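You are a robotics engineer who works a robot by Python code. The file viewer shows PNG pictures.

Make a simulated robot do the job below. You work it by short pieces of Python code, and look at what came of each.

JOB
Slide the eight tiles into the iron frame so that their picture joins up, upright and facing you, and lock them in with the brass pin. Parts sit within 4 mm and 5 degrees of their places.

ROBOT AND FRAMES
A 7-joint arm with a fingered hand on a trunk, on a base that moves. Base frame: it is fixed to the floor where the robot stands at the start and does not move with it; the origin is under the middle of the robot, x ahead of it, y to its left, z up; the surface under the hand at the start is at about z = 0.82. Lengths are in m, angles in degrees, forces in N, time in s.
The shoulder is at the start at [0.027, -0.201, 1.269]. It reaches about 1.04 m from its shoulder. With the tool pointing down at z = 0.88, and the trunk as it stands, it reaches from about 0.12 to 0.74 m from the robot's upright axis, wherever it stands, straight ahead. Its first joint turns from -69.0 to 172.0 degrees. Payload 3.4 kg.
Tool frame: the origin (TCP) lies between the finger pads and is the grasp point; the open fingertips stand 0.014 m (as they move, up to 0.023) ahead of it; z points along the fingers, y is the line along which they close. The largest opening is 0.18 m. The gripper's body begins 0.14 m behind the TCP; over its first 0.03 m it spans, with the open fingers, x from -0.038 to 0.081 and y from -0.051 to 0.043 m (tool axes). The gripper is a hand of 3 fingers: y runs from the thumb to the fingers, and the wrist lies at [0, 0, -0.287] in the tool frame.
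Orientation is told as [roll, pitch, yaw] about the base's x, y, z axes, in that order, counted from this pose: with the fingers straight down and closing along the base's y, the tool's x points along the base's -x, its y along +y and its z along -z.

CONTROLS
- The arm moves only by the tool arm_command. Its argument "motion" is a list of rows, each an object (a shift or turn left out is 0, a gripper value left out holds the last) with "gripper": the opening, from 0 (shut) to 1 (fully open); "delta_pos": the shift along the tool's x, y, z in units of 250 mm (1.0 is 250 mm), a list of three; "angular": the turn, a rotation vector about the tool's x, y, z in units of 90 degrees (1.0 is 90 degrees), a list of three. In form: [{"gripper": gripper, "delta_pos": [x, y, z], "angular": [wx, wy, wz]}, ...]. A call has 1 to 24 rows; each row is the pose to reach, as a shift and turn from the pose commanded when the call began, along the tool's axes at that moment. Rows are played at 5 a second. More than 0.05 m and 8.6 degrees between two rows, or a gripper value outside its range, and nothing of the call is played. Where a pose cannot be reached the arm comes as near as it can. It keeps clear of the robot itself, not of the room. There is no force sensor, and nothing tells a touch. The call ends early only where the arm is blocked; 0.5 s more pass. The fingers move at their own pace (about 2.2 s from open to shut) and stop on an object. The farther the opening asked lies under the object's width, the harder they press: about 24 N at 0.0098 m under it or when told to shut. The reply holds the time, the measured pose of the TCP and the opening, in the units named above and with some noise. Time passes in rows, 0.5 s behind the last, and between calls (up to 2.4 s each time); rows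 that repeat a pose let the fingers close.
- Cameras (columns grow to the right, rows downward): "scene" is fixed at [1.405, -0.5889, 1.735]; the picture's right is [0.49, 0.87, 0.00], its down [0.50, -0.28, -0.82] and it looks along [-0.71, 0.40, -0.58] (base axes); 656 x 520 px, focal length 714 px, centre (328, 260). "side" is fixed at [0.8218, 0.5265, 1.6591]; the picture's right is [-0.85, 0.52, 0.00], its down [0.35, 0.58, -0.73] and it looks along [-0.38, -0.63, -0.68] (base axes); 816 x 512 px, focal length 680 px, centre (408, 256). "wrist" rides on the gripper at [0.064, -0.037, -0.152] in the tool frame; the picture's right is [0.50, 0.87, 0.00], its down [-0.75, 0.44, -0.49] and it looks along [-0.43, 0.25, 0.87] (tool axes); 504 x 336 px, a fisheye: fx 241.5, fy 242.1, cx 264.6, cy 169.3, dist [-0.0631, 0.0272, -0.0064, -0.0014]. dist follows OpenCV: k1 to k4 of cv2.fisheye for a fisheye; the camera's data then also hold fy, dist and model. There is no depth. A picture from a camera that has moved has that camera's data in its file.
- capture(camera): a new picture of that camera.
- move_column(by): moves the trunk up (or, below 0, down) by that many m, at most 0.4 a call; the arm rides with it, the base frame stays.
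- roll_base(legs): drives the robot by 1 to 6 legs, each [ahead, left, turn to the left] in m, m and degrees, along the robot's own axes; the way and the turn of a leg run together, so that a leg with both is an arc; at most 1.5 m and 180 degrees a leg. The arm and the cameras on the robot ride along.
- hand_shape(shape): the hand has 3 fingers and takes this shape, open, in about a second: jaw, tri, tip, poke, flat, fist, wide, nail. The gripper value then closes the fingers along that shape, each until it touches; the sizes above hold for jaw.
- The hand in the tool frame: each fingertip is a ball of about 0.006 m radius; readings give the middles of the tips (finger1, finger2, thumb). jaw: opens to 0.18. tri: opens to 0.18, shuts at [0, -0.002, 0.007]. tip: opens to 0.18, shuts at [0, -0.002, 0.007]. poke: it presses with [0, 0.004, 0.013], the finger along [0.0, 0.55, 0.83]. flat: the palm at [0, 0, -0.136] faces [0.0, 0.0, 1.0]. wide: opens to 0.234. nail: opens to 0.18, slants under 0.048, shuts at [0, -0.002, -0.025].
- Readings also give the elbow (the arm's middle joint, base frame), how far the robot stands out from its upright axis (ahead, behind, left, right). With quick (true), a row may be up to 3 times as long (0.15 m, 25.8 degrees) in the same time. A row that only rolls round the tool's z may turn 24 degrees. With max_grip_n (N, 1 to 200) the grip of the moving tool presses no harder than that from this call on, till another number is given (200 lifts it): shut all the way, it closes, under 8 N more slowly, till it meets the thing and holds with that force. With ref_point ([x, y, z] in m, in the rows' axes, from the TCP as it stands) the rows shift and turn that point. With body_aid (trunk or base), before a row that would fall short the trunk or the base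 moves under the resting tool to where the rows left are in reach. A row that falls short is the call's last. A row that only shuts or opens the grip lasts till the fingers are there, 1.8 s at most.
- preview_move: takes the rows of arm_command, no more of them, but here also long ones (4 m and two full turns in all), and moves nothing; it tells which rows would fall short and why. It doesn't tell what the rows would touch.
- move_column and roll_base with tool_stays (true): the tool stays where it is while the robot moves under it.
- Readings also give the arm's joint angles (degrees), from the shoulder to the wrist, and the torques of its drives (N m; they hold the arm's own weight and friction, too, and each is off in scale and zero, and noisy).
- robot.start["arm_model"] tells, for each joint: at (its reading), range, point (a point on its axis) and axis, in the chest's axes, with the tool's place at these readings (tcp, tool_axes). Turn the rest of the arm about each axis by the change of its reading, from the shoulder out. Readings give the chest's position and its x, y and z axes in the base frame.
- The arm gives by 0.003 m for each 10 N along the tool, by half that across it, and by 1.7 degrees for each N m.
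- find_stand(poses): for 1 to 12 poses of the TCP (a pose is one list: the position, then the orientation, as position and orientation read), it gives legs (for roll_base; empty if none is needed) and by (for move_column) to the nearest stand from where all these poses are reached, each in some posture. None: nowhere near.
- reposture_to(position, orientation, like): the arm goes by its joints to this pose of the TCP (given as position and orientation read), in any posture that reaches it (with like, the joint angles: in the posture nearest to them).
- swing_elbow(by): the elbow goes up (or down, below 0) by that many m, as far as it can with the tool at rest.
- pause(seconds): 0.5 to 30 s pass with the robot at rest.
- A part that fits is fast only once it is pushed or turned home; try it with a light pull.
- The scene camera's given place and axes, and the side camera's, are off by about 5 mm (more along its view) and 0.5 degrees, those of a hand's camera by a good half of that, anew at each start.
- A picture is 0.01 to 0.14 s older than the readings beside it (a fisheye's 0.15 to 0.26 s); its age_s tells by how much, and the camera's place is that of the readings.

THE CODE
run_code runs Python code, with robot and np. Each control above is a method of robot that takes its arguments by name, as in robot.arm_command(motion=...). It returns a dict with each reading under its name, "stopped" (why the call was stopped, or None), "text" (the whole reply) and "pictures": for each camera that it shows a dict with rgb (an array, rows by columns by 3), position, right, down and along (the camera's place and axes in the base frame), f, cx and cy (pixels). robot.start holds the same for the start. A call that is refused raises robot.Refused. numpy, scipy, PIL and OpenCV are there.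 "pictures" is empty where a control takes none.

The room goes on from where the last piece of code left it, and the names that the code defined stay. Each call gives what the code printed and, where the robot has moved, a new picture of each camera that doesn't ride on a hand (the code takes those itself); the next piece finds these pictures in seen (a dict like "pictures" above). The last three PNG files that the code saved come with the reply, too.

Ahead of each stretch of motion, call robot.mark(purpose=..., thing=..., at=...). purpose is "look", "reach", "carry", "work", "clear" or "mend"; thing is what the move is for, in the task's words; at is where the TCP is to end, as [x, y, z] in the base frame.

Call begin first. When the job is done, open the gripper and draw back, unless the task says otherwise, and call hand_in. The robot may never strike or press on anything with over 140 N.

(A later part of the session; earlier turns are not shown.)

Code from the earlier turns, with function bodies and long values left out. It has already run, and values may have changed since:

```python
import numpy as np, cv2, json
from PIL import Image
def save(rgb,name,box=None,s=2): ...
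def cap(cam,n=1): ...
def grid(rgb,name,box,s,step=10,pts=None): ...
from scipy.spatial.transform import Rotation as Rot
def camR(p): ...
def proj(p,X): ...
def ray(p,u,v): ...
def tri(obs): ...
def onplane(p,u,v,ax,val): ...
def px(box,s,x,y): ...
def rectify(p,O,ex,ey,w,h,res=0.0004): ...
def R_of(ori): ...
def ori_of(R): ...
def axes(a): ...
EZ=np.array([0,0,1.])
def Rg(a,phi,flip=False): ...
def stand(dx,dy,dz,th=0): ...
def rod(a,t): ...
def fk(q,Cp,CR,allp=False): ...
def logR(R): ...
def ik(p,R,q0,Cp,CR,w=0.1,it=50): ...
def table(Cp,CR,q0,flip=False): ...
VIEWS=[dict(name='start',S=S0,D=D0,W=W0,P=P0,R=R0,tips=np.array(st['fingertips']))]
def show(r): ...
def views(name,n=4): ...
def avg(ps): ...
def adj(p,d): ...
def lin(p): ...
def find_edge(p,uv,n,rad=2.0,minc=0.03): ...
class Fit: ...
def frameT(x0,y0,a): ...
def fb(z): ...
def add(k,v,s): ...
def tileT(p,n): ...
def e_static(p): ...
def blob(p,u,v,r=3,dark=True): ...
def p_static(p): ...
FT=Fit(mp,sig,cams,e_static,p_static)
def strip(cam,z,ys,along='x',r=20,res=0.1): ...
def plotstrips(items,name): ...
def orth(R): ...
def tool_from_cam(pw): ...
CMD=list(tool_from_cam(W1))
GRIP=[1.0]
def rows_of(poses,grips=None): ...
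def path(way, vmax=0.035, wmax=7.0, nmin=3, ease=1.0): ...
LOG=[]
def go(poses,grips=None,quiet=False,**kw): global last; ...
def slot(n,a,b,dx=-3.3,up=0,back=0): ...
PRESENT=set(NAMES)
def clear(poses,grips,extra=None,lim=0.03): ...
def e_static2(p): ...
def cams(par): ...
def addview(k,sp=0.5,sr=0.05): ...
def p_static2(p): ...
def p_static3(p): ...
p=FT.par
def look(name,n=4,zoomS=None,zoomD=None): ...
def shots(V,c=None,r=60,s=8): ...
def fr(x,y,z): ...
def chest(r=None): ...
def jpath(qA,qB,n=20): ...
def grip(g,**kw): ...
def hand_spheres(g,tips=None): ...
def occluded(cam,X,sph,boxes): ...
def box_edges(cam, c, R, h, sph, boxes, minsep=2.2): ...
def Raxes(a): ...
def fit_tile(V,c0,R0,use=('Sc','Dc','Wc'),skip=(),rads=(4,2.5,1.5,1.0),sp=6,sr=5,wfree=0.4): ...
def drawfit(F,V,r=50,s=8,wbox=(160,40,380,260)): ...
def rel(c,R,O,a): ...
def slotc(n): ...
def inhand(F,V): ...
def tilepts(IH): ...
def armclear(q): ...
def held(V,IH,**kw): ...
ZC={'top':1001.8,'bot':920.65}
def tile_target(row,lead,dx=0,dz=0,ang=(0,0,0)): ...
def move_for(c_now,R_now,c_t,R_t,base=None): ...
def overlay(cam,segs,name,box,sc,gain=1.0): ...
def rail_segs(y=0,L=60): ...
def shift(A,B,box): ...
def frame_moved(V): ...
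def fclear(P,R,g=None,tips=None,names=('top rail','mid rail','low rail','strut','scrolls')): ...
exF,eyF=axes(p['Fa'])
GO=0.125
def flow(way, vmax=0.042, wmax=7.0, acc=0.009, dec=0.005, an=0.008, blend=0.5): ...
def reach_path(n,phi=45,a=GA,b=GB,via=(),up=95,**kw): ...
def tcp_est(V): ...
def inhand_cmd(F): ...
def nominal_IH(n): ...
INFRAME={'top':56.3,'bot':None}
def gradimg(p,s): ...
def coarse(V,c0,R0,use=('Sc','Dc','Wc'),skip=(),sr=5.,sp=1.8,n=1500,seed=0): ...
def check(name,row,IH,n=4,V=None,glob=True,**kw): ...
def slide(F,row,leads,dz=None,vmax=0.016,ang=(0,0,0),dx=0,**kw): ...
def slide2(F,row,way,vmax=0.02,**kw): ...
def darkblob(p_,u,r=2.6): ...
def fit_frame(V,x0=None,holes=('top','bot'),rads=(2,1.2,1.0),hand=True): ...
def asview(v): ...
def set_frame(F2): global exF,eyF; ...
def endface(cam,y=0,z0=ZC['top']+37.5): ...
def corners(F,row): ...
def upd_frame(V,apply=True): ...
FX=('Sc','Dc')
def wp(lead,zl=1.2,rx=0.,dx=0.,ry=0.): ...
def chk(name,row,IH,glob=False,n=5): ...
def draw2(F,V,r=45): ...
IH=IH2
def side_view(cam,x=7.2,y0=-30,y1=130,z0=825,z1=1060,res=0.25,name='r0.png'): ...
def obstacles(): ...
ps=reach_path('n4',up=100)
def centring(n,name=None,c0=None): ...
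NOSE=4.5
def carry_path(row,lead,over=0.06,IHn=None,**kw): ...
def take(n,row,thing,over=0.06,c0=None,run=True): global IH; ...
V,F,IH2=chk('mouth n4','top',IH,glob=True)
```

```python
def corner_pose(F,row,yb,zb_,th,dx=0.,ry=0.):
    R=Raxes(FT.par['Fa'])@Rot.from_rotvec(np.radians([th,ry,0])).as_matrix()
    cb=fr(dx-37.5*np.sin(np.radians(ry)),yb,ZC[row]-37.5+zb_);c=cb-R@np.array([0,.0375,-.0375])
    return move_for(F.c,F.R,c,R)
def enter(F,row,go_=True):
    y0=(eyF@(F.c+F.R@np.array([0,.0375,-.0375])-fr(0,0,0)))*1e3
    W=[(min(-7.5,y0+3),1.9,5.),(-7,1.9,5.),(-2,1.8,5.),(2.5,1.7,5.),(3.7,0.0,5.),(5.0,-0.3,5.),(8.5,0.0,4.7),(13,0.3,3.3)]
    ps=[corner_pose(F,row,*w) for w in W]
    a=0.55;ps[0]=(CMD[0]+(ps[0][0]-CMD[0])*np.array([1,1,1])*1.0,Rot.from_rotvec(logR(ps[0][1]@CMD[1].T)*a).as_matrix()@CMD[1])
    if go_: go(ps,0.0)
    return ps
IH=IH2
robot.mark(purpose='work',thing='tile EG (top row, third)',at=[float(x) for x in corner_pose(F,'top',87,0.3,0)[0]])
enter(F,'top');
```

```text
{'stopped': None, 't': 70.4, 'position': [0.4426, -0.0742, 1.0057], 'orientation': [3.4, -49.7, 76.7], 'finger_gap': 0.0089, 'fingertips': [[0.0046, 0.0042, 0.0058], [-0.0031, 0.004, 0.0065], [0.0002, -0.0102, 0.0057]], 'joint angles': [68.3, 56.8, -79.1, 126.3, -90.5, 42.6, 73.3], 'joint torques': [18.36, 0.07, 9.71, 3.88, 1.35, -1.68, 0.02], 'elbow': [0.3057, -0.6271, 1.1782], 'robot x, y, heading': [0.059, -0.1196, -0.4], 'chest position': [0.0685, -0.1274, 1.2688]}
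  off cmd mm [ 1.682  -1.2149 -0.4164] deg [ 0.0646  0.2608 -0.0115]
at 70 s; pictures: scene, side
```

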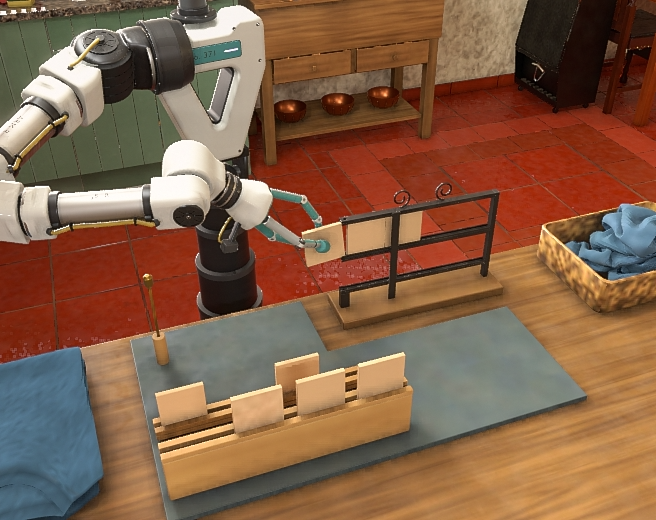

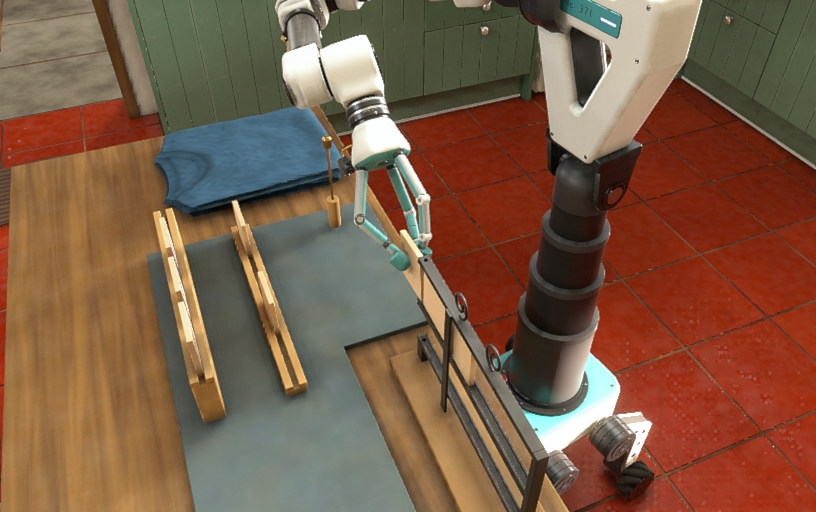

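```python
V,F,IH2=chk('enter n4','top',IH);draw2(F,V)
```

```text
cam-tool off cmd [ 0.9455 -0.4196 -0.7988] [0.1425 0.2979 0.0765]
frame moved x,y [1.12 4.38] yaw -0.19 cost 17.1 | from start [2.2 3.4 0.2]
frame updated
cost 49.2 sd [0.18, 0.16, 0.25, 0.34, 0.23, 0.31] tile x,lead,z [-1.98  5.78 -5.67] ang [ 5.03 -2.57  0.99] | in hand [ 1.9 -1.6 13.1] slip [-0.9 -1.1 -3.6] [ 1.74 -2.52  1.25]
lead bottom [-1.05  8.93 -2.21]
lead top [-4.35  2.33 -2.58]
at 70 s; pictures: s0.png
```

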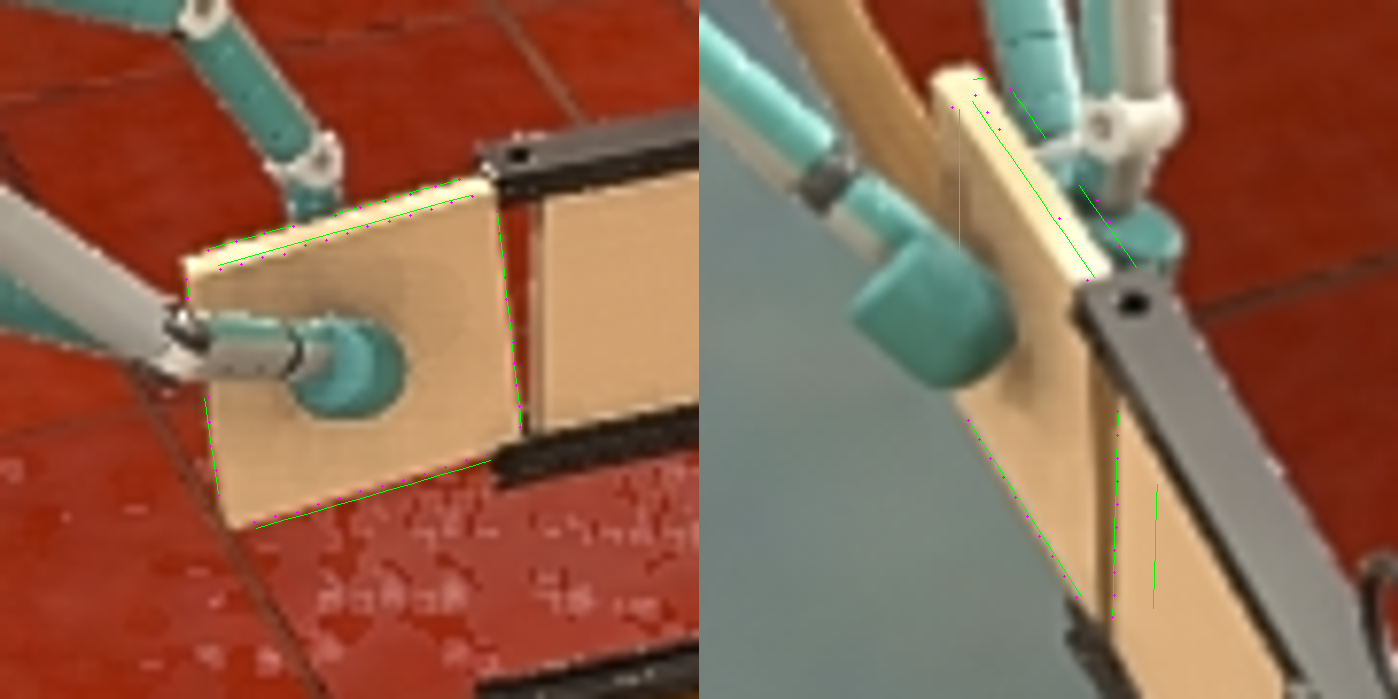

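```python
c,R=coarse(V,CMD[0]+CMD[1]@IH[0],CMD[1]@IH[1]);F=fit_tile(V,c,R,use=FX,rads=(2,1.3,1));print(F.cost,rel(F.c,F.R,fr(0,-37.5,ZC['top']),p['Fa']));corners(F,'top')
F3=fit_tile(V,F.c,F.R,rads=(2,1.3,1),wfree=1.5);print(F3.cost,rel(F3.c,F3.R,fr(0,-37.5,ZC['top']),p['Fa']));corners(F3,'top');drawfit(F3,V)
g=np.clip(255*(V['W']['rgb']/255.)**(1/1.5),0,255);g0=np.clip(255*(VIEWS[-2]['W']['rgb']/255.)**(1/1.5),0,255)
save(np.hstack([g0[70:215,200:310],g[70:215,200:310]]),'w1.png',s=7)
```

```text
coarse [-61.1, -61.1, -61.1, -61.1, -61.1, -61.1, -61.0, -57.9]
14.993602810360478 (array([ 1.4043,  4.6762, -2.7906]), array([5.8487, 0.3569, 0.326 ]))
lead bottom [0.96 8.3  1.23]
lead top [1.45 0.66 0.84]
30.239347897537648 (array([ 1.3998,  4.6985, -2.7649]), array([6.0972, 0.492 , 0.2548]))
lead bottom [0.92 8.47 1.43]
lead top [1.58 0.5  1.01]
at 70 s; pictures: s0.png, w0.png, w1.png
```

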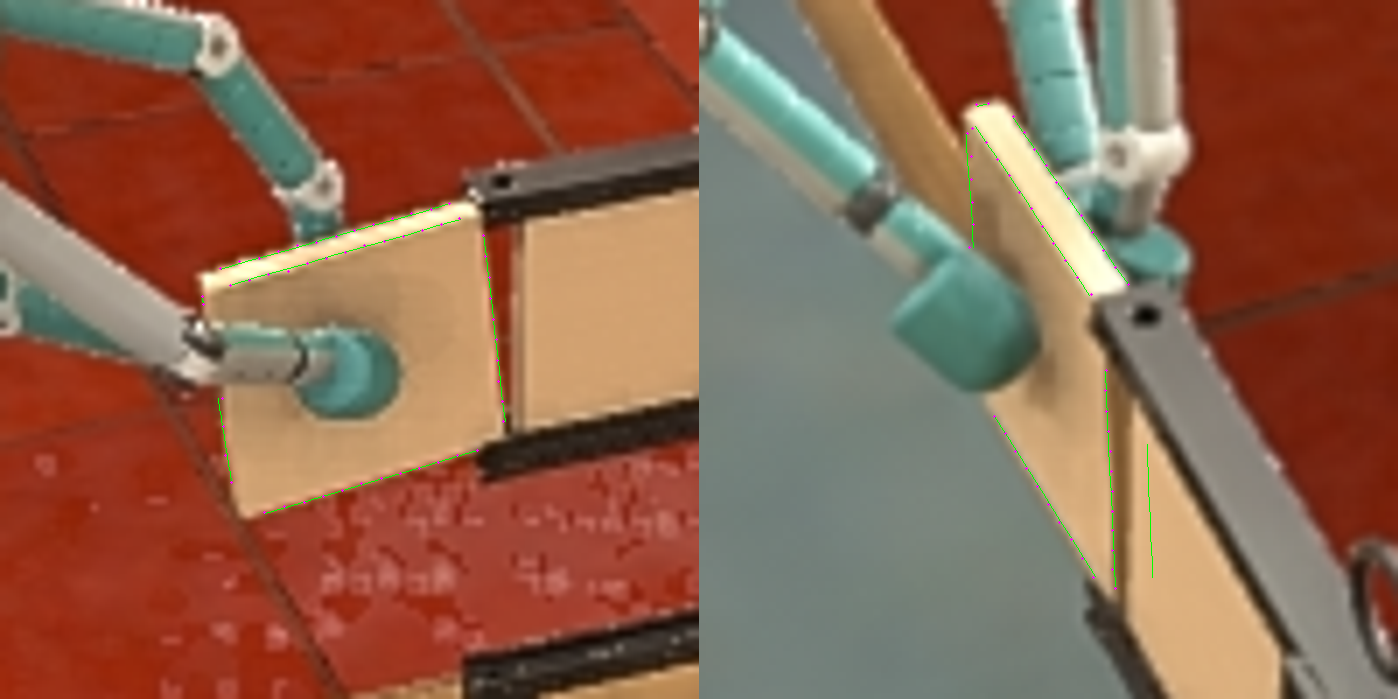

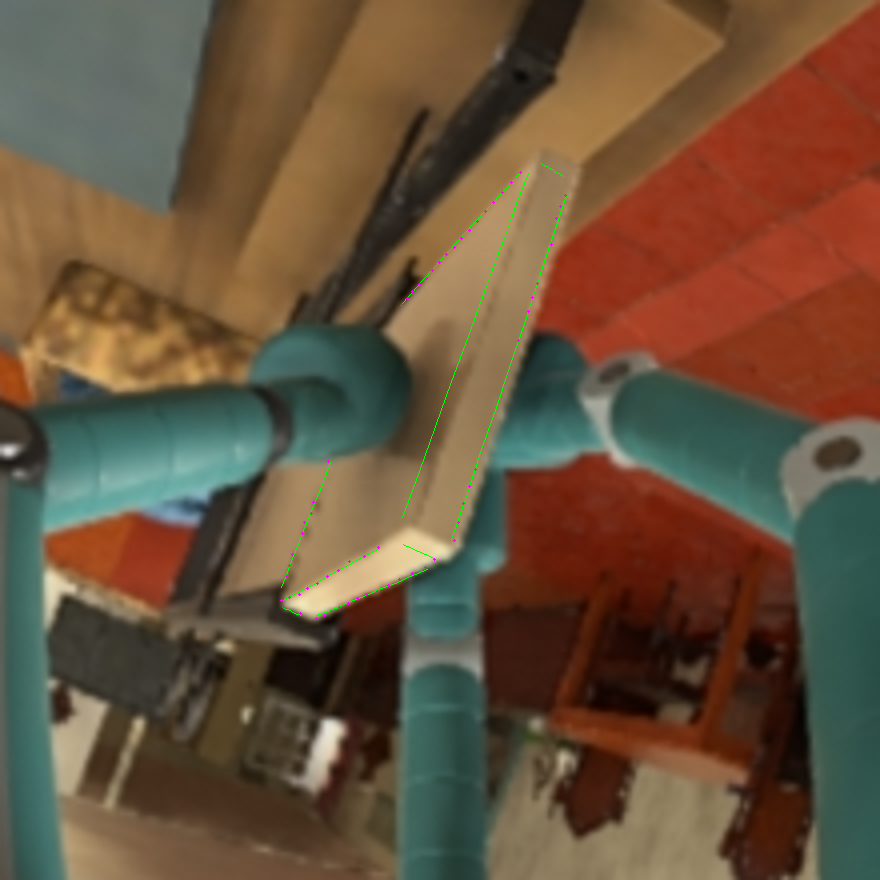

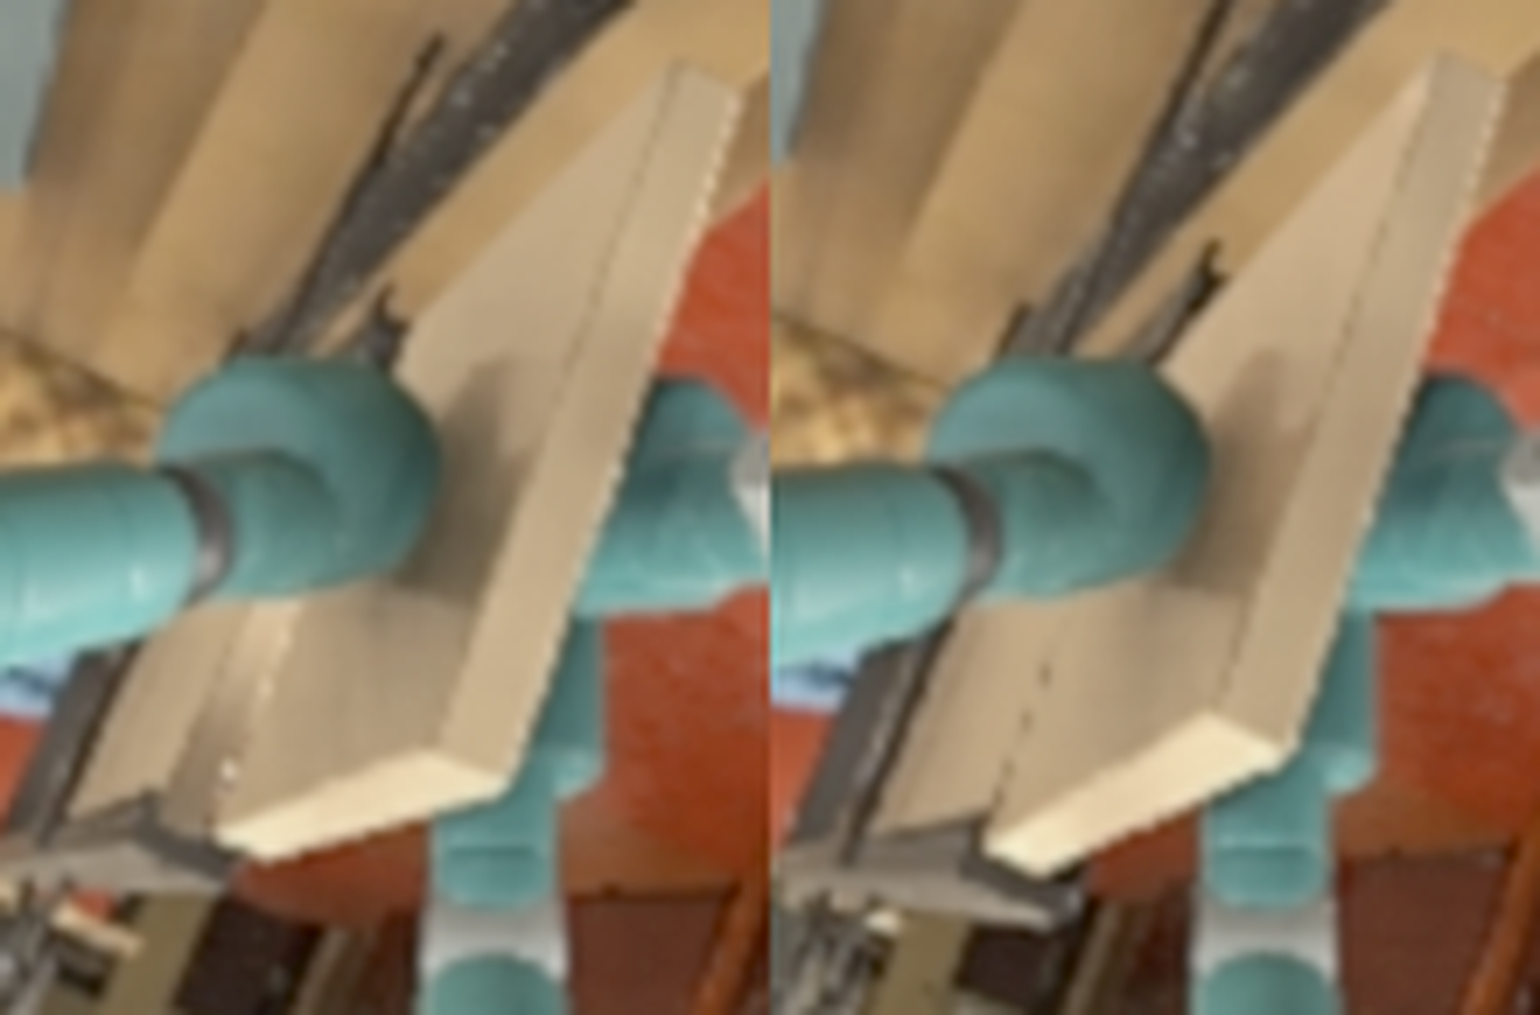

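```python
Wf=F3.camf(F3.par)['Wc']
Image.fromarray(np.vstack([np.hstack([endface(Wf),endface(Wf,z0=ZC['top']-40.5)])])).save('w1.png')
def force(rA,rB):
    q=np.array(rB['joint angles']);pp,RR,pts,axs=fk(q,*chest(rB),True);J=np.cross(axs,pp-pts)
    dt=np.array(rB['joint torques'])-np.array(rA['joint torques']);w=1/np.array([1.5,1.5,.7,.7,.15,.12,.05])
    f_=np.linalg.lstsq(J*w[:,None],dt*w,rcond=None)[0];return Raxes(FT.par['Fa']).T@f_,dt
print(force(LOG[-2][4],LOG[-1][4]))
for L_ in LOG: print(L_[4]['t'],L_[4]['joint torques'],(Raxes(10.5).T@(L_[2]-L_[0])*1e3).round(1),np.round(L_[4]['chest position'],4))
```

```text
(array([-0.0774,  2.9584,  3.703 ]), array([ 2.75, -2.36,  2.02,  1.23,  0.47, -1.27, -0.02]))
6.3 [17.86, 6.82, 7.49, -1.09, 0.59, 0.28, 0.04] [-2.8  1.9 -0.3] [ 0.0671 -0.129   1.2656]
8.2 [19.32, 4.52, 6.09, -1.21, 0.25, 0.37, 0.06] [ 0.9  0.3 -0.2] [ 0.0691 -0.1286  1.2702]
9.6 [18.73, 5.3, 6.75, -1.59, 0.43, 0.44, -0.03] [0.9 0.2 0.1] [ 0.0691 -0.1286  1.2701]
12.2 [17.91, 9.45, 7.18, -3.63, 0.8, 0.26, 0.04] [ 1.2  0.2 -0.4] [ 0.0672 -0.128   1.2694]
18.6 [14.85, 3.06, 7.54, 2.65, 0.9, -0.47, 0.04] [ 0.8 -0.2  0.8] [ 0.0691 -0.1269  1.2718]
19.8 [16.22, 2.4, 7.59, 2.7, 0.88, -0.45, 0.03] [ 0.4  0.4 -0.2] [ 0.0692 -0.1266  1.2718]
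21.6 [17.39, 0.68, 7.96, 2.32, 0.86, -0.56, 0.06] [-1.3 -0.4  1.1] [ 0.0685 -0.1265  1.2673]
23.0 [17.47, 1.5, 7.72, 2.37, 0.81, -0.3, 0.01] [-1.4 -0.5  1.2] [ 0.0683 -0.1264  1.2673]
24.6 [15.26, 3.09, 7.18, 2.8, 0.75, -0.37, -0.07] [ 0.2 -0.1  2.3] [ 0.0681 -0.1269  1.2673]
29.9 [21.89, 5.25, 7.56, 1.48, 0.99, 0.33, -0.03] [-0.4 -0.2 -1.2] [ 0.0684 -0.1279  1.2694]
31.1 [21.07, 5.58, 7.25, 1.43, 0.88, 0.28, -0.01] [-0.4  0.1 -1. ] [ 0.0684 -0.1278  1.2694]
36.1 [14.51, 3.28, 7.71, 2.09, 1.0, -0.43, -0.04] [-0.2 -0.2  1. ] [ 0.0686 -0.1273  1.2647]
37.6 [16.33, 1.6, 7.76, 2.78, 0.85, -0.59, 0.04] [-0.6 -0.4 -0.7] [ 0.0688 -0.127   1.2647]
39.6 [17.65, -2.11, 6.5, 1.31, 0.29, -0.37, 0.02] [ 0.  -3.5  3.3] [ 0.0676 -0.1286  1.2668]
41.5 [17.68, 1.02, 7.95, 2.82, 0.81, -0.51, 0.06] [1.  0.5 1.7] [ 0.0688 -0.1268  1.2671]
42.7 [19.13, 0.38, 8.36, 2.67, 0.83, -0.5, 0.03] [0.1 1.1 1.3] [ 0.0688 -0.1266  1.2671]
43.9 [19.94, 0.5, 8.55, 1.85, 0.73, -0.67, -0.04] [ 0.6 -0.4  0.1] [ 0.0687 -0.1263  1.2676]
45.4 [18.79, -1.11, 7.58, 2.68, 0.75, -0.24, -0.05] [ 1.2  0.3 -0.3] [ 0.0692 -0.1258  1.2682]
46.6 [20.67, -1.61, 8.8, 2.09, 0.73, -0.54, -0.05] [ 1.8 -0.5 -0.8] [ 0.0692 -0.1254  1.2682]
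48.0 [20.64, -0.43, 8.28, 2.74, 0.71, -0.33, 0.03] [ 1.2 -0.2 -0.2] [ 0.0703 -0.1259  1.2676]
49.8 [19.13, 0.9, 8.18, 2.7, 0.84, -0.26, -0.04] [ 0.6 -0.6  0.4] [ 0.0691 -0.1265  1.2683]
52.3 [20.24, -1.08, 8.14, 3.47, 0.62, -0.28, -0.01] [ 0.3  1.5 -0.7] [ 0.0689 -0.1245  1.2696]
53.5 [21.17, -1.15, 8.89, 2.94, 0.42, -0.39, 0.0] [-0.  -0.2 -0.1] [ 0.0687 -0.1246  1.2696]
55.1 [22.32, -0.17, 9.5, 4.37, 1.25, -0.31, 0.02] [ 0.3  2.4 -0.7] [ 0.0699 -0.1229  1.2683]
57.0 [19.26, 2.27, 7.78, 3.83, 1.0, 0.44, 0.06] [ 1.   2.5 -0.1] [ 0.0689 -0.1249  1.2691]
58.4 [19.22, -0.33, 7.82, 3.48, 0.72, -0.14, 0.04] [-0.  -0.8 -1.3] [ 0.0688 -0.1261  1.2691]
60.0 [17.98, 1.45, 7.68, 2.82, 0.84, -0.1, -0.03] [ 1.6 -0.1  0. ] [ 0.0683 -0.1257  1.2699]
63.5 [21.02, 3.27, 8.39, 3.56, 0.8, -0.15, 0.03] [-1.   0.5 -0.2] [ 0.0699 -0.128   1.2687]
64.7 [21.54, 2.31, 8.82, 3.15, 1.03, -0.15, -0.01] [-0.2  0.7 -0.8] [ 0.0699 -0.1279  1.2687]
68.4 [15.61, 2.43, 7.69, 2.65, 0.88, -0.41, 0.04] [-0.3 -0.7  0.4] [ 0.0689 -0.1273  1.2684]
70.4 [18.36, 0.07, 9.71, 3.88, 1.35, -1.68, 0.02] [ 1.9 -0.9 -0.4] [ 0.0685 -0.1274  1.2688]
at 70 s; pictures: w1.png
```

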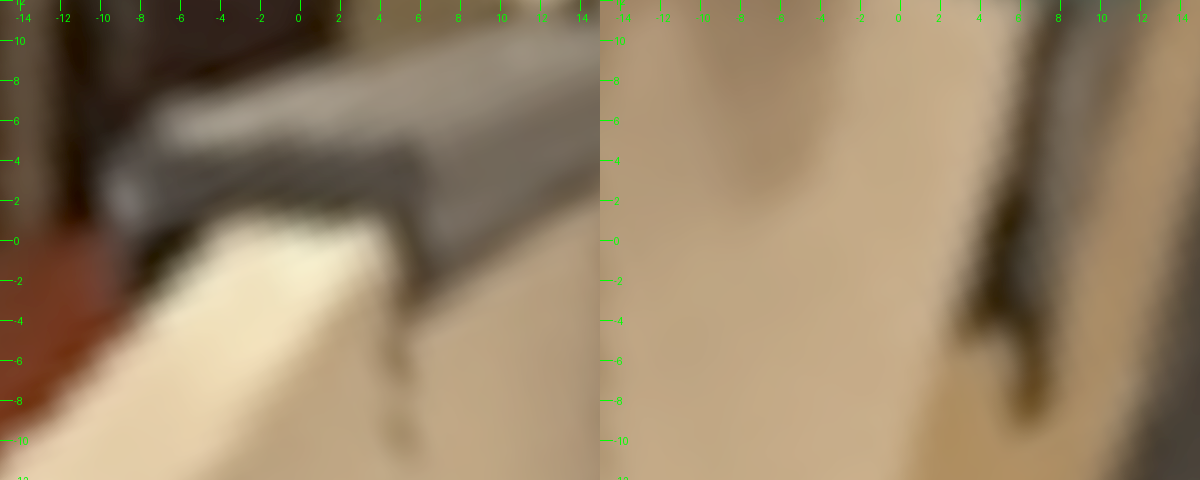

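```python
class PF: pass
def pseudo(IH):
    o=PF();o.c=CMD[0]+CMD[1]@IH[0];o.R=CMD[1]@IH[1];return o
Fp=pseudo(IH)
ps=[corner_pose(Fp,'top',6,0.0,3.8,dx=-1.6),corner_pose(Fp,'top',4,-0.5,4.5,dx=-2.0)]
robot.mark(purpose='mend',thing='tile EG (top row, third)',at=[float(x) for x in ps[-1][0]])
go(ps,0.0)
V,F,IH2=chk('redo n4','top',IH,glob=True);draw2(F,V);print(force(LOG[-3][4],LOG[-1][4]))
```

```text
{'stopped': None, 't': 71.2, 'position': [0.4393, -0.0786, 1.0046], 'orientation': [2.9, -51.0, 77.3], 'finger_gap': 0.0089, 'fingertips': [[0.0046, 0.0042, 0.0058], [-0.0031, 0.004, 0.0065], [0.0002, -0.0102, 0.0057]], 'joint angles': [67.0, 58.3, -79.0, 127.1, -90.1, 40.8, 71.5], 'joint torques': [15.65, 2.73, 7.8, 3.1, 1.01, -0.55, -0.04], 'elbow': [0.296, -0.6301, 1.1781], 'robot x, y, heading': [0.0591, -0.1194, -0.4], 'chest position': [0.0684, -0.1273, 1.2694]}
  off cmd mm [ 0.1311 -0.3624  0.3206] deg [ 0.0803 -0.1183  0.0172]
cam-tool off cmd [-0.1824  0.2517  1.1108] [ 0.1223 -0.1859 -0.0227]
frame moved x,y [ 0.01 -0.06] yaw -0.01 cost 18.0 | from start [2.2 3.4 0.2]
coarse [-60.0, -60.0, -60.0, -60.0, -60.0, -60.0, -59.9, -59.2]
cost 12.4 sd [0.11, 0.15, 0.17, 0.34, 0.16, 0.21] tile x,lead,z [-1.49  1.52 -2.61] ang [ 4.75  0.12 -0.18] | in hand [-2.4 -2.7 10.9] slip [0.5 0.4 0.9] [ 0.25  0.12 -0.19]
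lead bottom [-1.44  4.5   0.63]
lead top [-1.29 -1.72  0.37]
(array([-0.3662,  0.1656,  0.6651]), array([ 0.04,  0.3 ,  0.11,  0.45,  0.13, -0.14, -0.08]))
at 71 s; pictures: scene, side, s0.png
```

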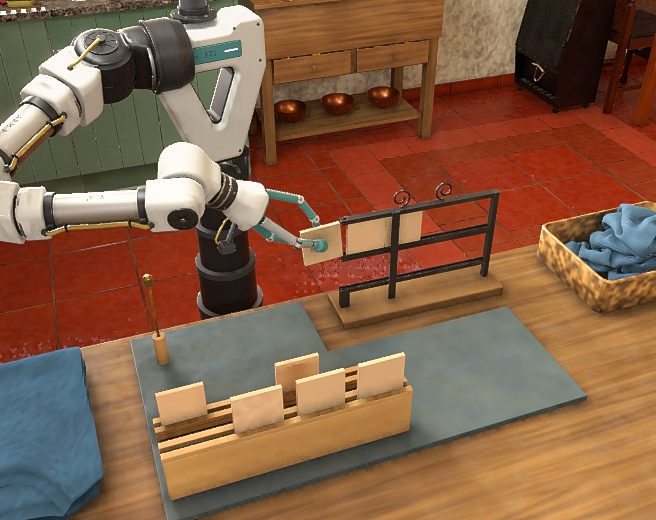

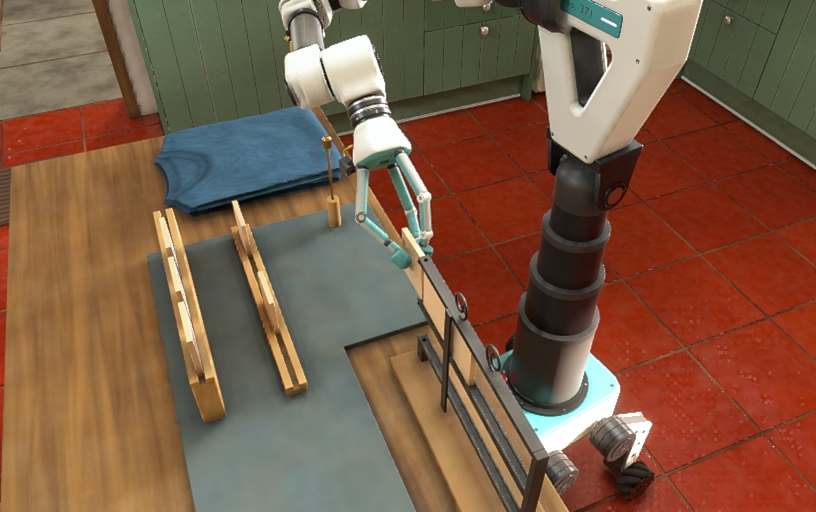

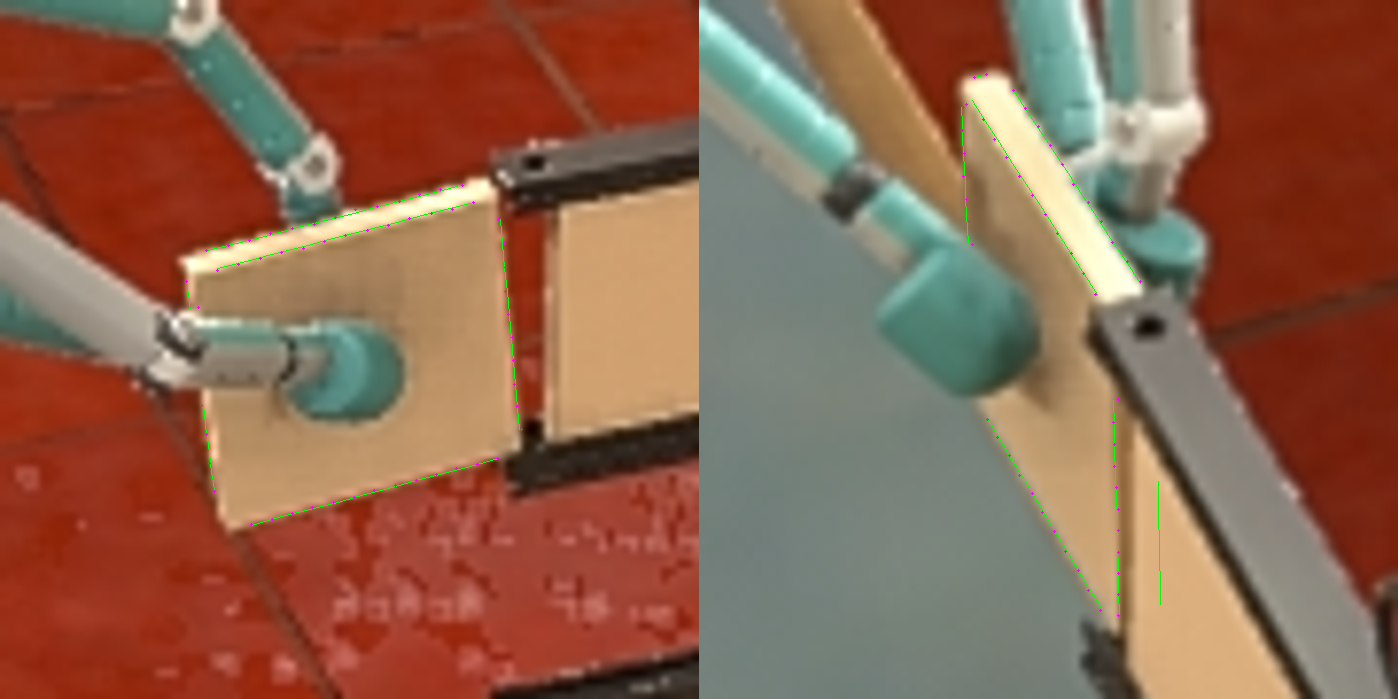

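```python
IH=IH2
ps=[corner_pose(F,'top',*w,dx=-0.2) for w in [(4.0,-0.5,4.3),(4.2,-0.9,3.6),(5.5,-0.9,3.2),(8,-0.8,3.0),(10.5,-0.6,2.8)]]
go(ps,0.0)
V,F,IH2=chk('enter2 n4','top',IH,glob=True);draw2(F,V);print(force(LOG[-2][4],LOG[-1][4]))
```

```text
{'stopped': None, 't': 72.6, 'position': [0.4421, -0.0705, 1.0055], 'orientation': [3.3, -49.0, 77.1], 'finger_gap': 0.0089, 'fingertips': [[0.0046, 0.0042, 0.0058], [-0.0031, 0.004, 0.0065], [0.0002, -0.0102, 0.0057]], 'joint angles': [70.7, 56.1, -80.7, 126.5, -90.8, 42.8, 74.9], 'joint torques': [16.94, 1.58, 7.7, 2.5, 0.84, -0.33, 0.04], 'elbow': [0.3117, -0.6259, 1.187], 'robot x, y, heading': [0.059, -0.1195, -0.4], 'chest position': [0.0679, -0.1263, 1.2666]}
  off cmd mm [0.2782 0.7429 0.7589] deg [ 0.1291  0.3389 -0.0621]
cam-tool off cmd [-0.2819 -0.6112  2.1858] [ 0.166   0.228  -0.1671]
frame moved x,y [-0.01 -0.02] yaw 0.0 cost 18.8 | from start [2.2 3.4 0.2]
coarse [-56.4, -56.4, -56.4, -56.3, -56.3, -56.1, -55.3, -55.0]
cost 13.2 sd [0.11, 0.15, 0.17, 0.33, 0.16, 0.21] tile x,lead,z [ 0.45  7.88 -2.29] ang [ 4.09  0.18 -0.43] | in hand [-2.  -3.3 10.1] slip [ 0.7 -0.8  0.3] [ 1.29  0.17 -0.43]
lead bottom [ 0.63 10.46  0.48]
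lead top [0.84 5.11 0.29]
(array([ 0.5399, -0.6571, -0.5824]), array([ 1.29, -1.15, -0.1 , -0.6 , -0.17,  0.22,  0.08]))
at 73 s; pictures: scene, side, s0.png
```

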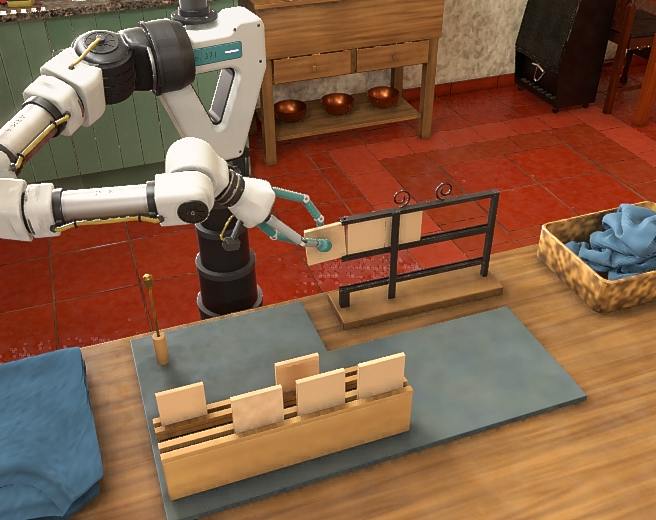

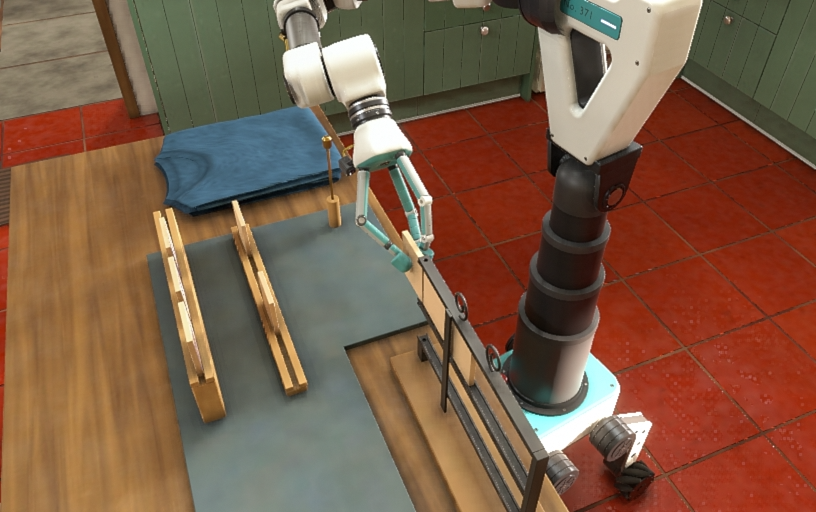

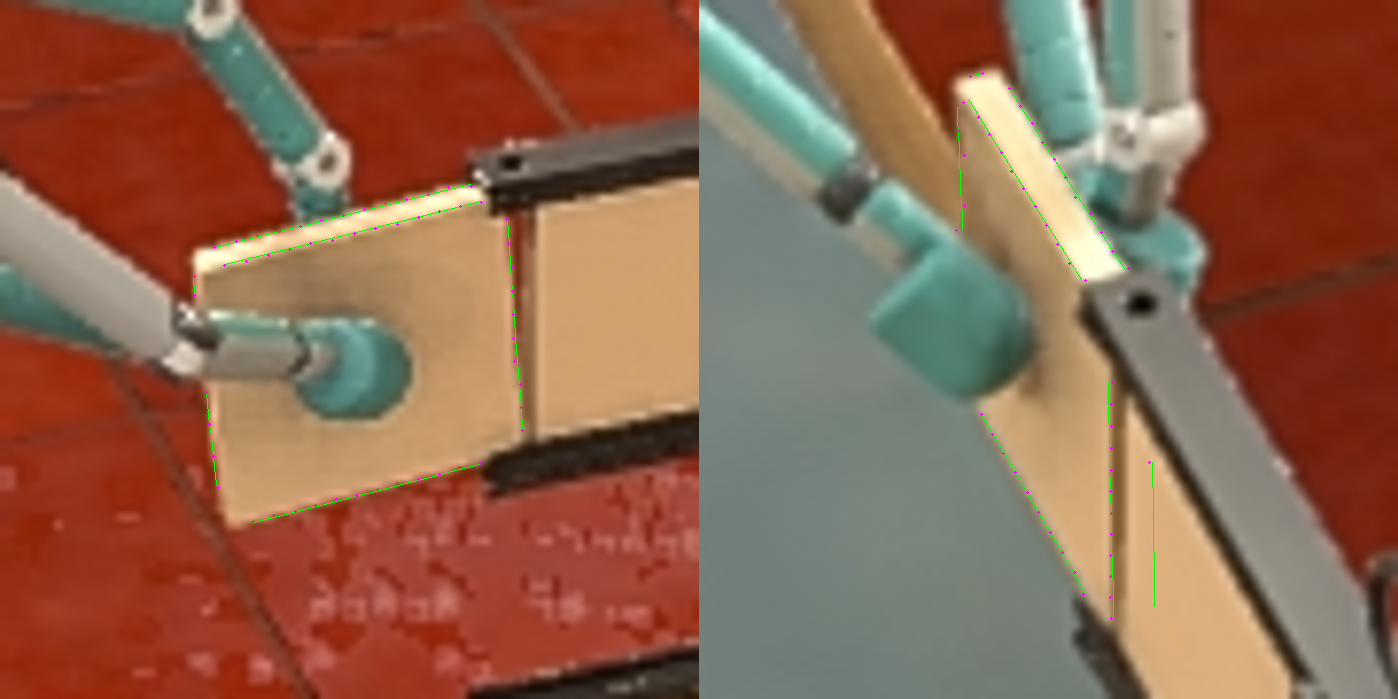

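```python
def glide(Fp,row,W,vmax=0.016,dx=-0.4):
    return flow([(*corner_pose(Fp,row,y,z,th,dx=dx,ry=ry),0.003) for y,z,th,ry in W],vmax=vmax,wmax=3,acc=0.005,dec=0.007,an=0.012)
Fp=pseudo(IH)
robot.mark(purpose='work',thing='tile EG (top row, third)',at=[float(x) for x in corner_pose(Fp,'top',87,0.3,0)[0]])
ps=glide(Fp,'top',[(14,-0.1,1.5,0),(22,0.1,0.5,-0.3),(34,0.2,0,-0.7),(48,0.2,0,-0.7)],dx=-0.7);print(len(ps));go(ps,0.0)
INFRAME['top']=123
V,F,IH2=chk('mid n4','top',IH);draw2(F,V);print(force(LOG[-3][4],LOG[-1][4]))
```

```text
5
{'stopped': None, 't': 74.2, 'position': [0.4493, -0.0337, 1.0079], 'orientation': [1.8, -46.5, 78.3], 'finger_gap': 0.0089, 'fingertips': [[0.0038, 0.0053, 0.006], [-0.0029, 0.0051, 0.0056], [0.0002, -0.0102, 0.0057]], 'joint angles': [74.1, 47.5, -80.8, 124.4, -96.9, 47.5, 84.7], 'joint torques': [18.93, 0.0, 8.46, 1.88, 0.49, -0.43, 0.02], 'elbow': [0.3549, -0.584, 1.1882], 'robot x, y, heading': [0.059, -0.1195, -0.4], 'chest position': [0.0676, -0.1262, 1.2667]}
  off cmd mm [ 0.7166 -1.4427  0.0439] deg [0.3529 0.0549 0.0362]
cam-tool off cmd [-0.3004 -1.66    0.7809] [ 0.3133  0.062  -0.1331]
frame moved x,y [ 0.09 -0.03] yaw -0.02 cost 17.8 | from start [2.3 3.4 0.2]
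cost 23.1 sd [0.14, 0.15, 0.2, 0.37, 0.2, 0.24] tile x,lead,z [ 1.89 46.06 -0.41] ang [-0.26  0.42 -3.9 ] | in hand [-0.6 -5.3  9.9] slip [ 2.7 -1.8 -0.6] [-0.28  1.12 -3.9 ]
lead bottom [ 4.16 45.82 -0.58]
lead top [ 4.73 46.13 -0.59]
(array([ 2.2803, -0.4765, -0.1943]), array([ 3.28, -2.73,  0.66, -1.22, -0.52,  0.12,  0.06]))
at 74 s; pictures: scene, side, s0.png
```

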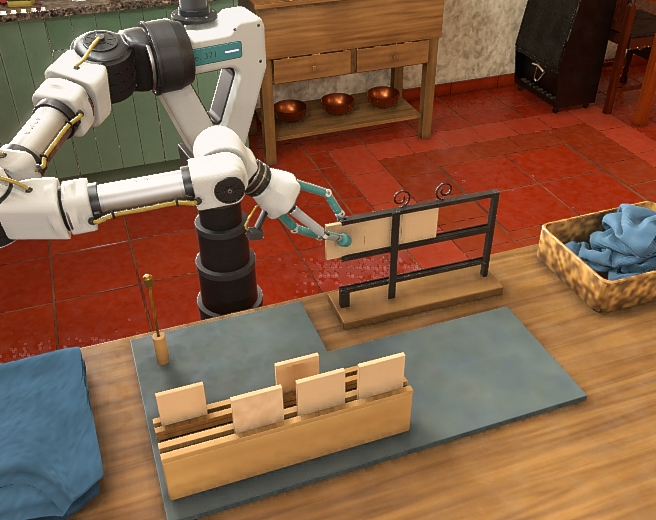

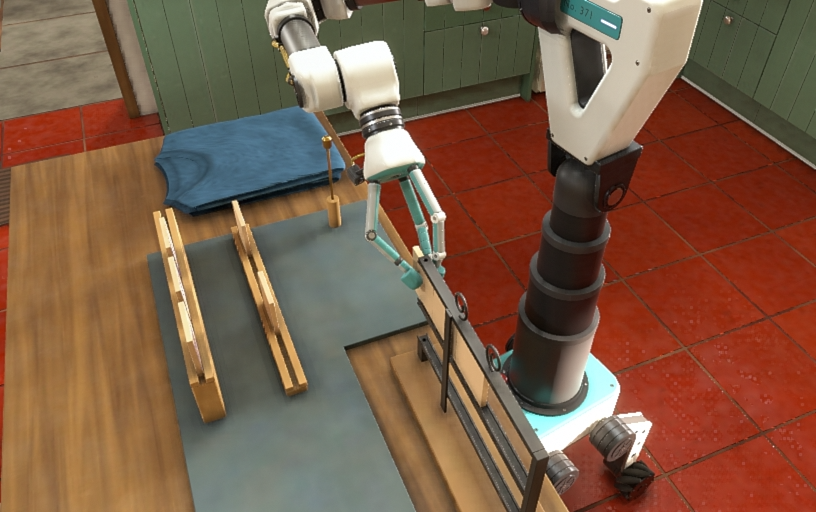

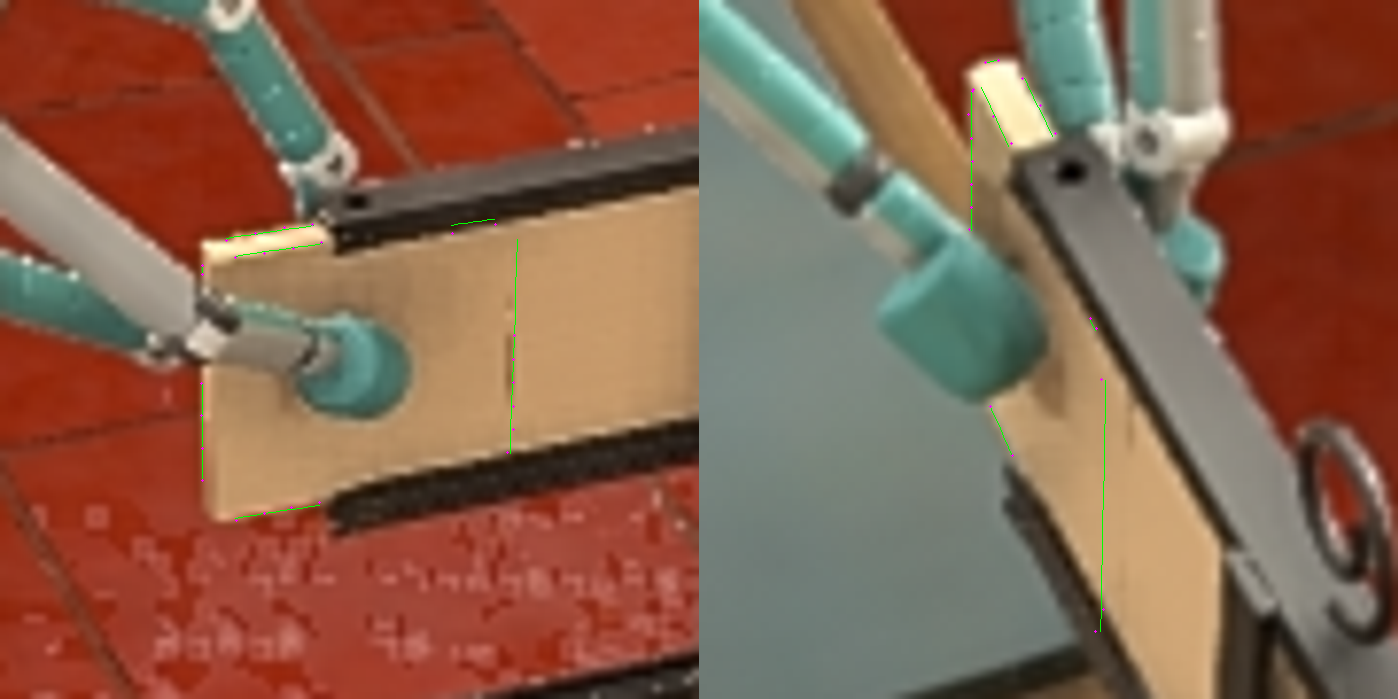

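```python
uS=proj(V['Sc'],F.c)[0].astype(int)-45;uD=proj(V['Dc'],F.c)[0].astype(int)-45
X,r_=tri([(V['Sc'],*px(uS,700/90,336,161)),(V['Dc'],*px(uD,700/90,1148-699,138))]);print(Raxes(p['Fa']).T@(X-fr(0,0,ZC['top']+37.5))*1e3,r_)
ps=glide(Fp,'top',[(58,0.3,0,-1.2),(87,0.3,0,-1.2)],dx=-1.0);print(len(ps));go(ps,0.0)
INFRAME['top']=162
V=look('in n4');upd_frame(V);side_view(V['Sc'],y1=330,z0=930,res=0.25)
```

```text
[-14.2828   8.3844   8.6619] [array([0., 0.]), array([ 0. , -0.1])]
8
{'stopped': None, 't': 76.1, 'position': [0.4633, 0.0459, 1.0099], 'orientation': [0.3, -43.4, 79.3], 'finger_gap': 0.0089, 'fingertips': [[0.0041, 0.0037, 0.0061], [-0.0029, 0.0041, 0.0056], [0.0002, -0.0102, 0.0057]], 'joint angles': [77.9, 32.1, -81.9, 117.2, -103.5, 52.8, 95.3], 'joint torques': [20.74, -1.56, 9.18, 1.42, 0.55, -0.7, 0.04], 'elbow': [0.4187, -0.5006, 1.1943], 'robot x, y, heading': [0.059, -0.1194, -0.4], 'chest position': [0.0699, -0.1261, 1.2679]}
  off cmd mm [1.0856 0.6731 0.8052] deg [ 0.0795  0.2771 -0.0016]
cam-tool off cmd [0.7134 0.0188 1.6173] [0.2094 0.1723 0.0188]
frame moved x,y [-0.21 -0.16] yaw 0.06 cost 21.6 | from start [1.9 3.3 0.2]
at 76 s; pictures: scene, side, r0.png
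```

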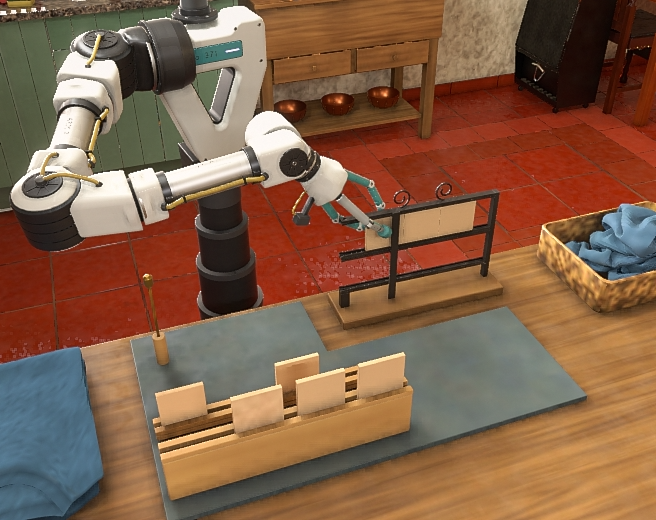

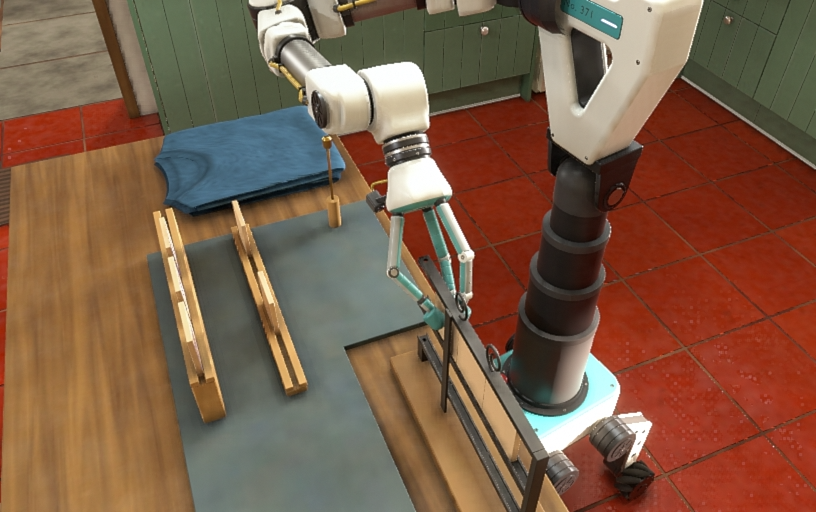

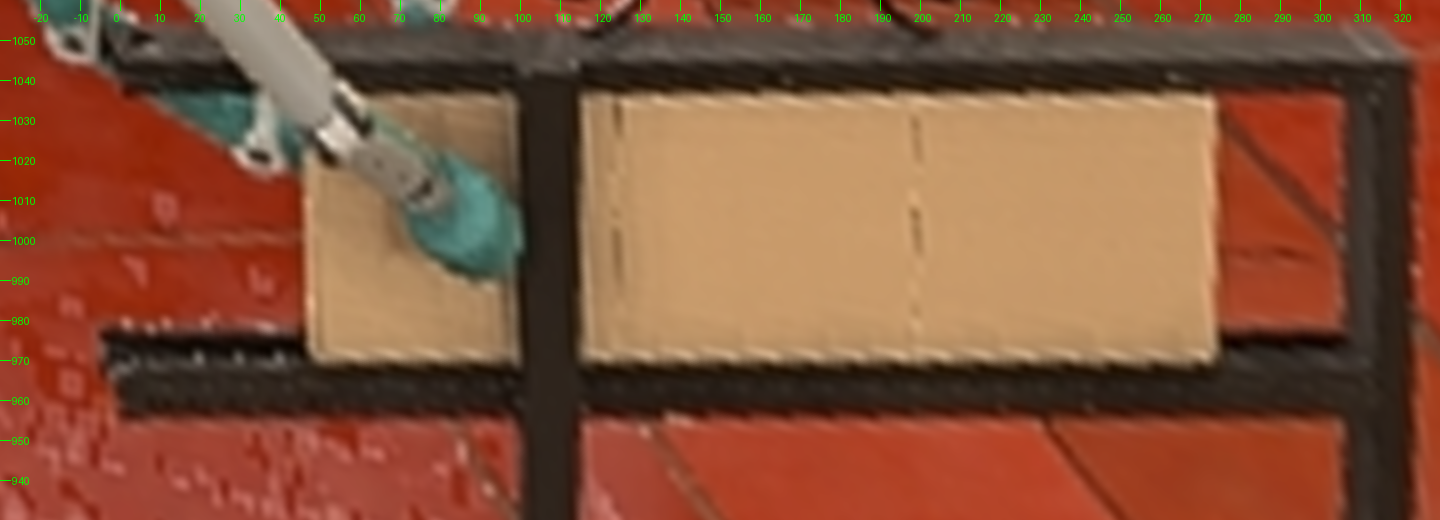

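```python
INFRAME['top']=125
def tool_for(IH,c,R):
    Rt=R@IH[1].T;return c-Rt@IH[0],Rt
def cpose(IH,row,yb,zb_,th,dx=0.,ry=0.):
    R=Raxes(FT.par['Fa'])@Rot.from_rotvec(np.radians([th,ry,0])).as_matrix()
    cb=fr(dx-37.5*np.sin(np.radians(ry)),yb,ZC[row]-37.5+zb_);return tool_for(IH,cb-R@np.array([0,.0375,-.0375]),R)
def glide(IH,row,W,vmax=0.016,dx=-0.4):
    return flow([(*cpose(IH,row,y,z,th,dx=dx,ry=ry),0.003) for y,z,th,ry in W],vmax=vmax,wmax=3,acc=0.005,dec=0.007,an=0.012)
def tcp_fr(P=None): return Raxes(FT.par['Fa']).T@((CMD[0] if P is None else P)-fr(0,0,0))*1e3
def let_go(thing,yend=-38):
    d=(tcp_fr()[1]-yend)*1e-3;end=CMD[0]-eyF*d
    robot.mark(purpose='clear',thing=thing,at=[float(x) for x in end])
    grip(GO,quiet=True)
    go(flow([(end,CMD[1])],vmax=0.035,dec=0.012),GO)
print(tcp_fr(),{k:float(v) for k,v in fclear(*CMD,g=GO).items()})
let_go('tile EG (top row, third)')
```

```text
[  -4.1771   79.6568 1009.0948] {'top rail': 3.2, 'mid rail': 14.8, 'low rail': 95.1, 'strut': 7.5, 'scrolls': 12.9}
{'stopped': None, 't': 79.4, 'position': [0.4427, -0.0696, 1.0094], 'orientation': [0.0, -43.6, 79.4], 'finger_gap': 0.0242, 'fingertips': [[0.0145, 0.01, 0.0066], [-0.016, 0.0093, 0.0073], [0.0003, -0.0164, 0.0065]], 'joint angles': [74.9, 52.5, -80.6, 127.2, -95.0, 49.9, 82.2], 'joint torques': [17.13, 0.42, 7.77, 1.56, 0.86, -0.21, -0.04], 'elbow': [0.3357, -0.6094, 1.1975], 'robot x, y, heading': [0.059, -0.1195, -0.4], 'chest position': [0.0683, -0.1274, 1.2676]}
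  off cmd mm [2.2647 0.7966 0.3052] deg [ 0.2361  0.0262 -0.1075]
at 79 s; pictures: scene, side
```

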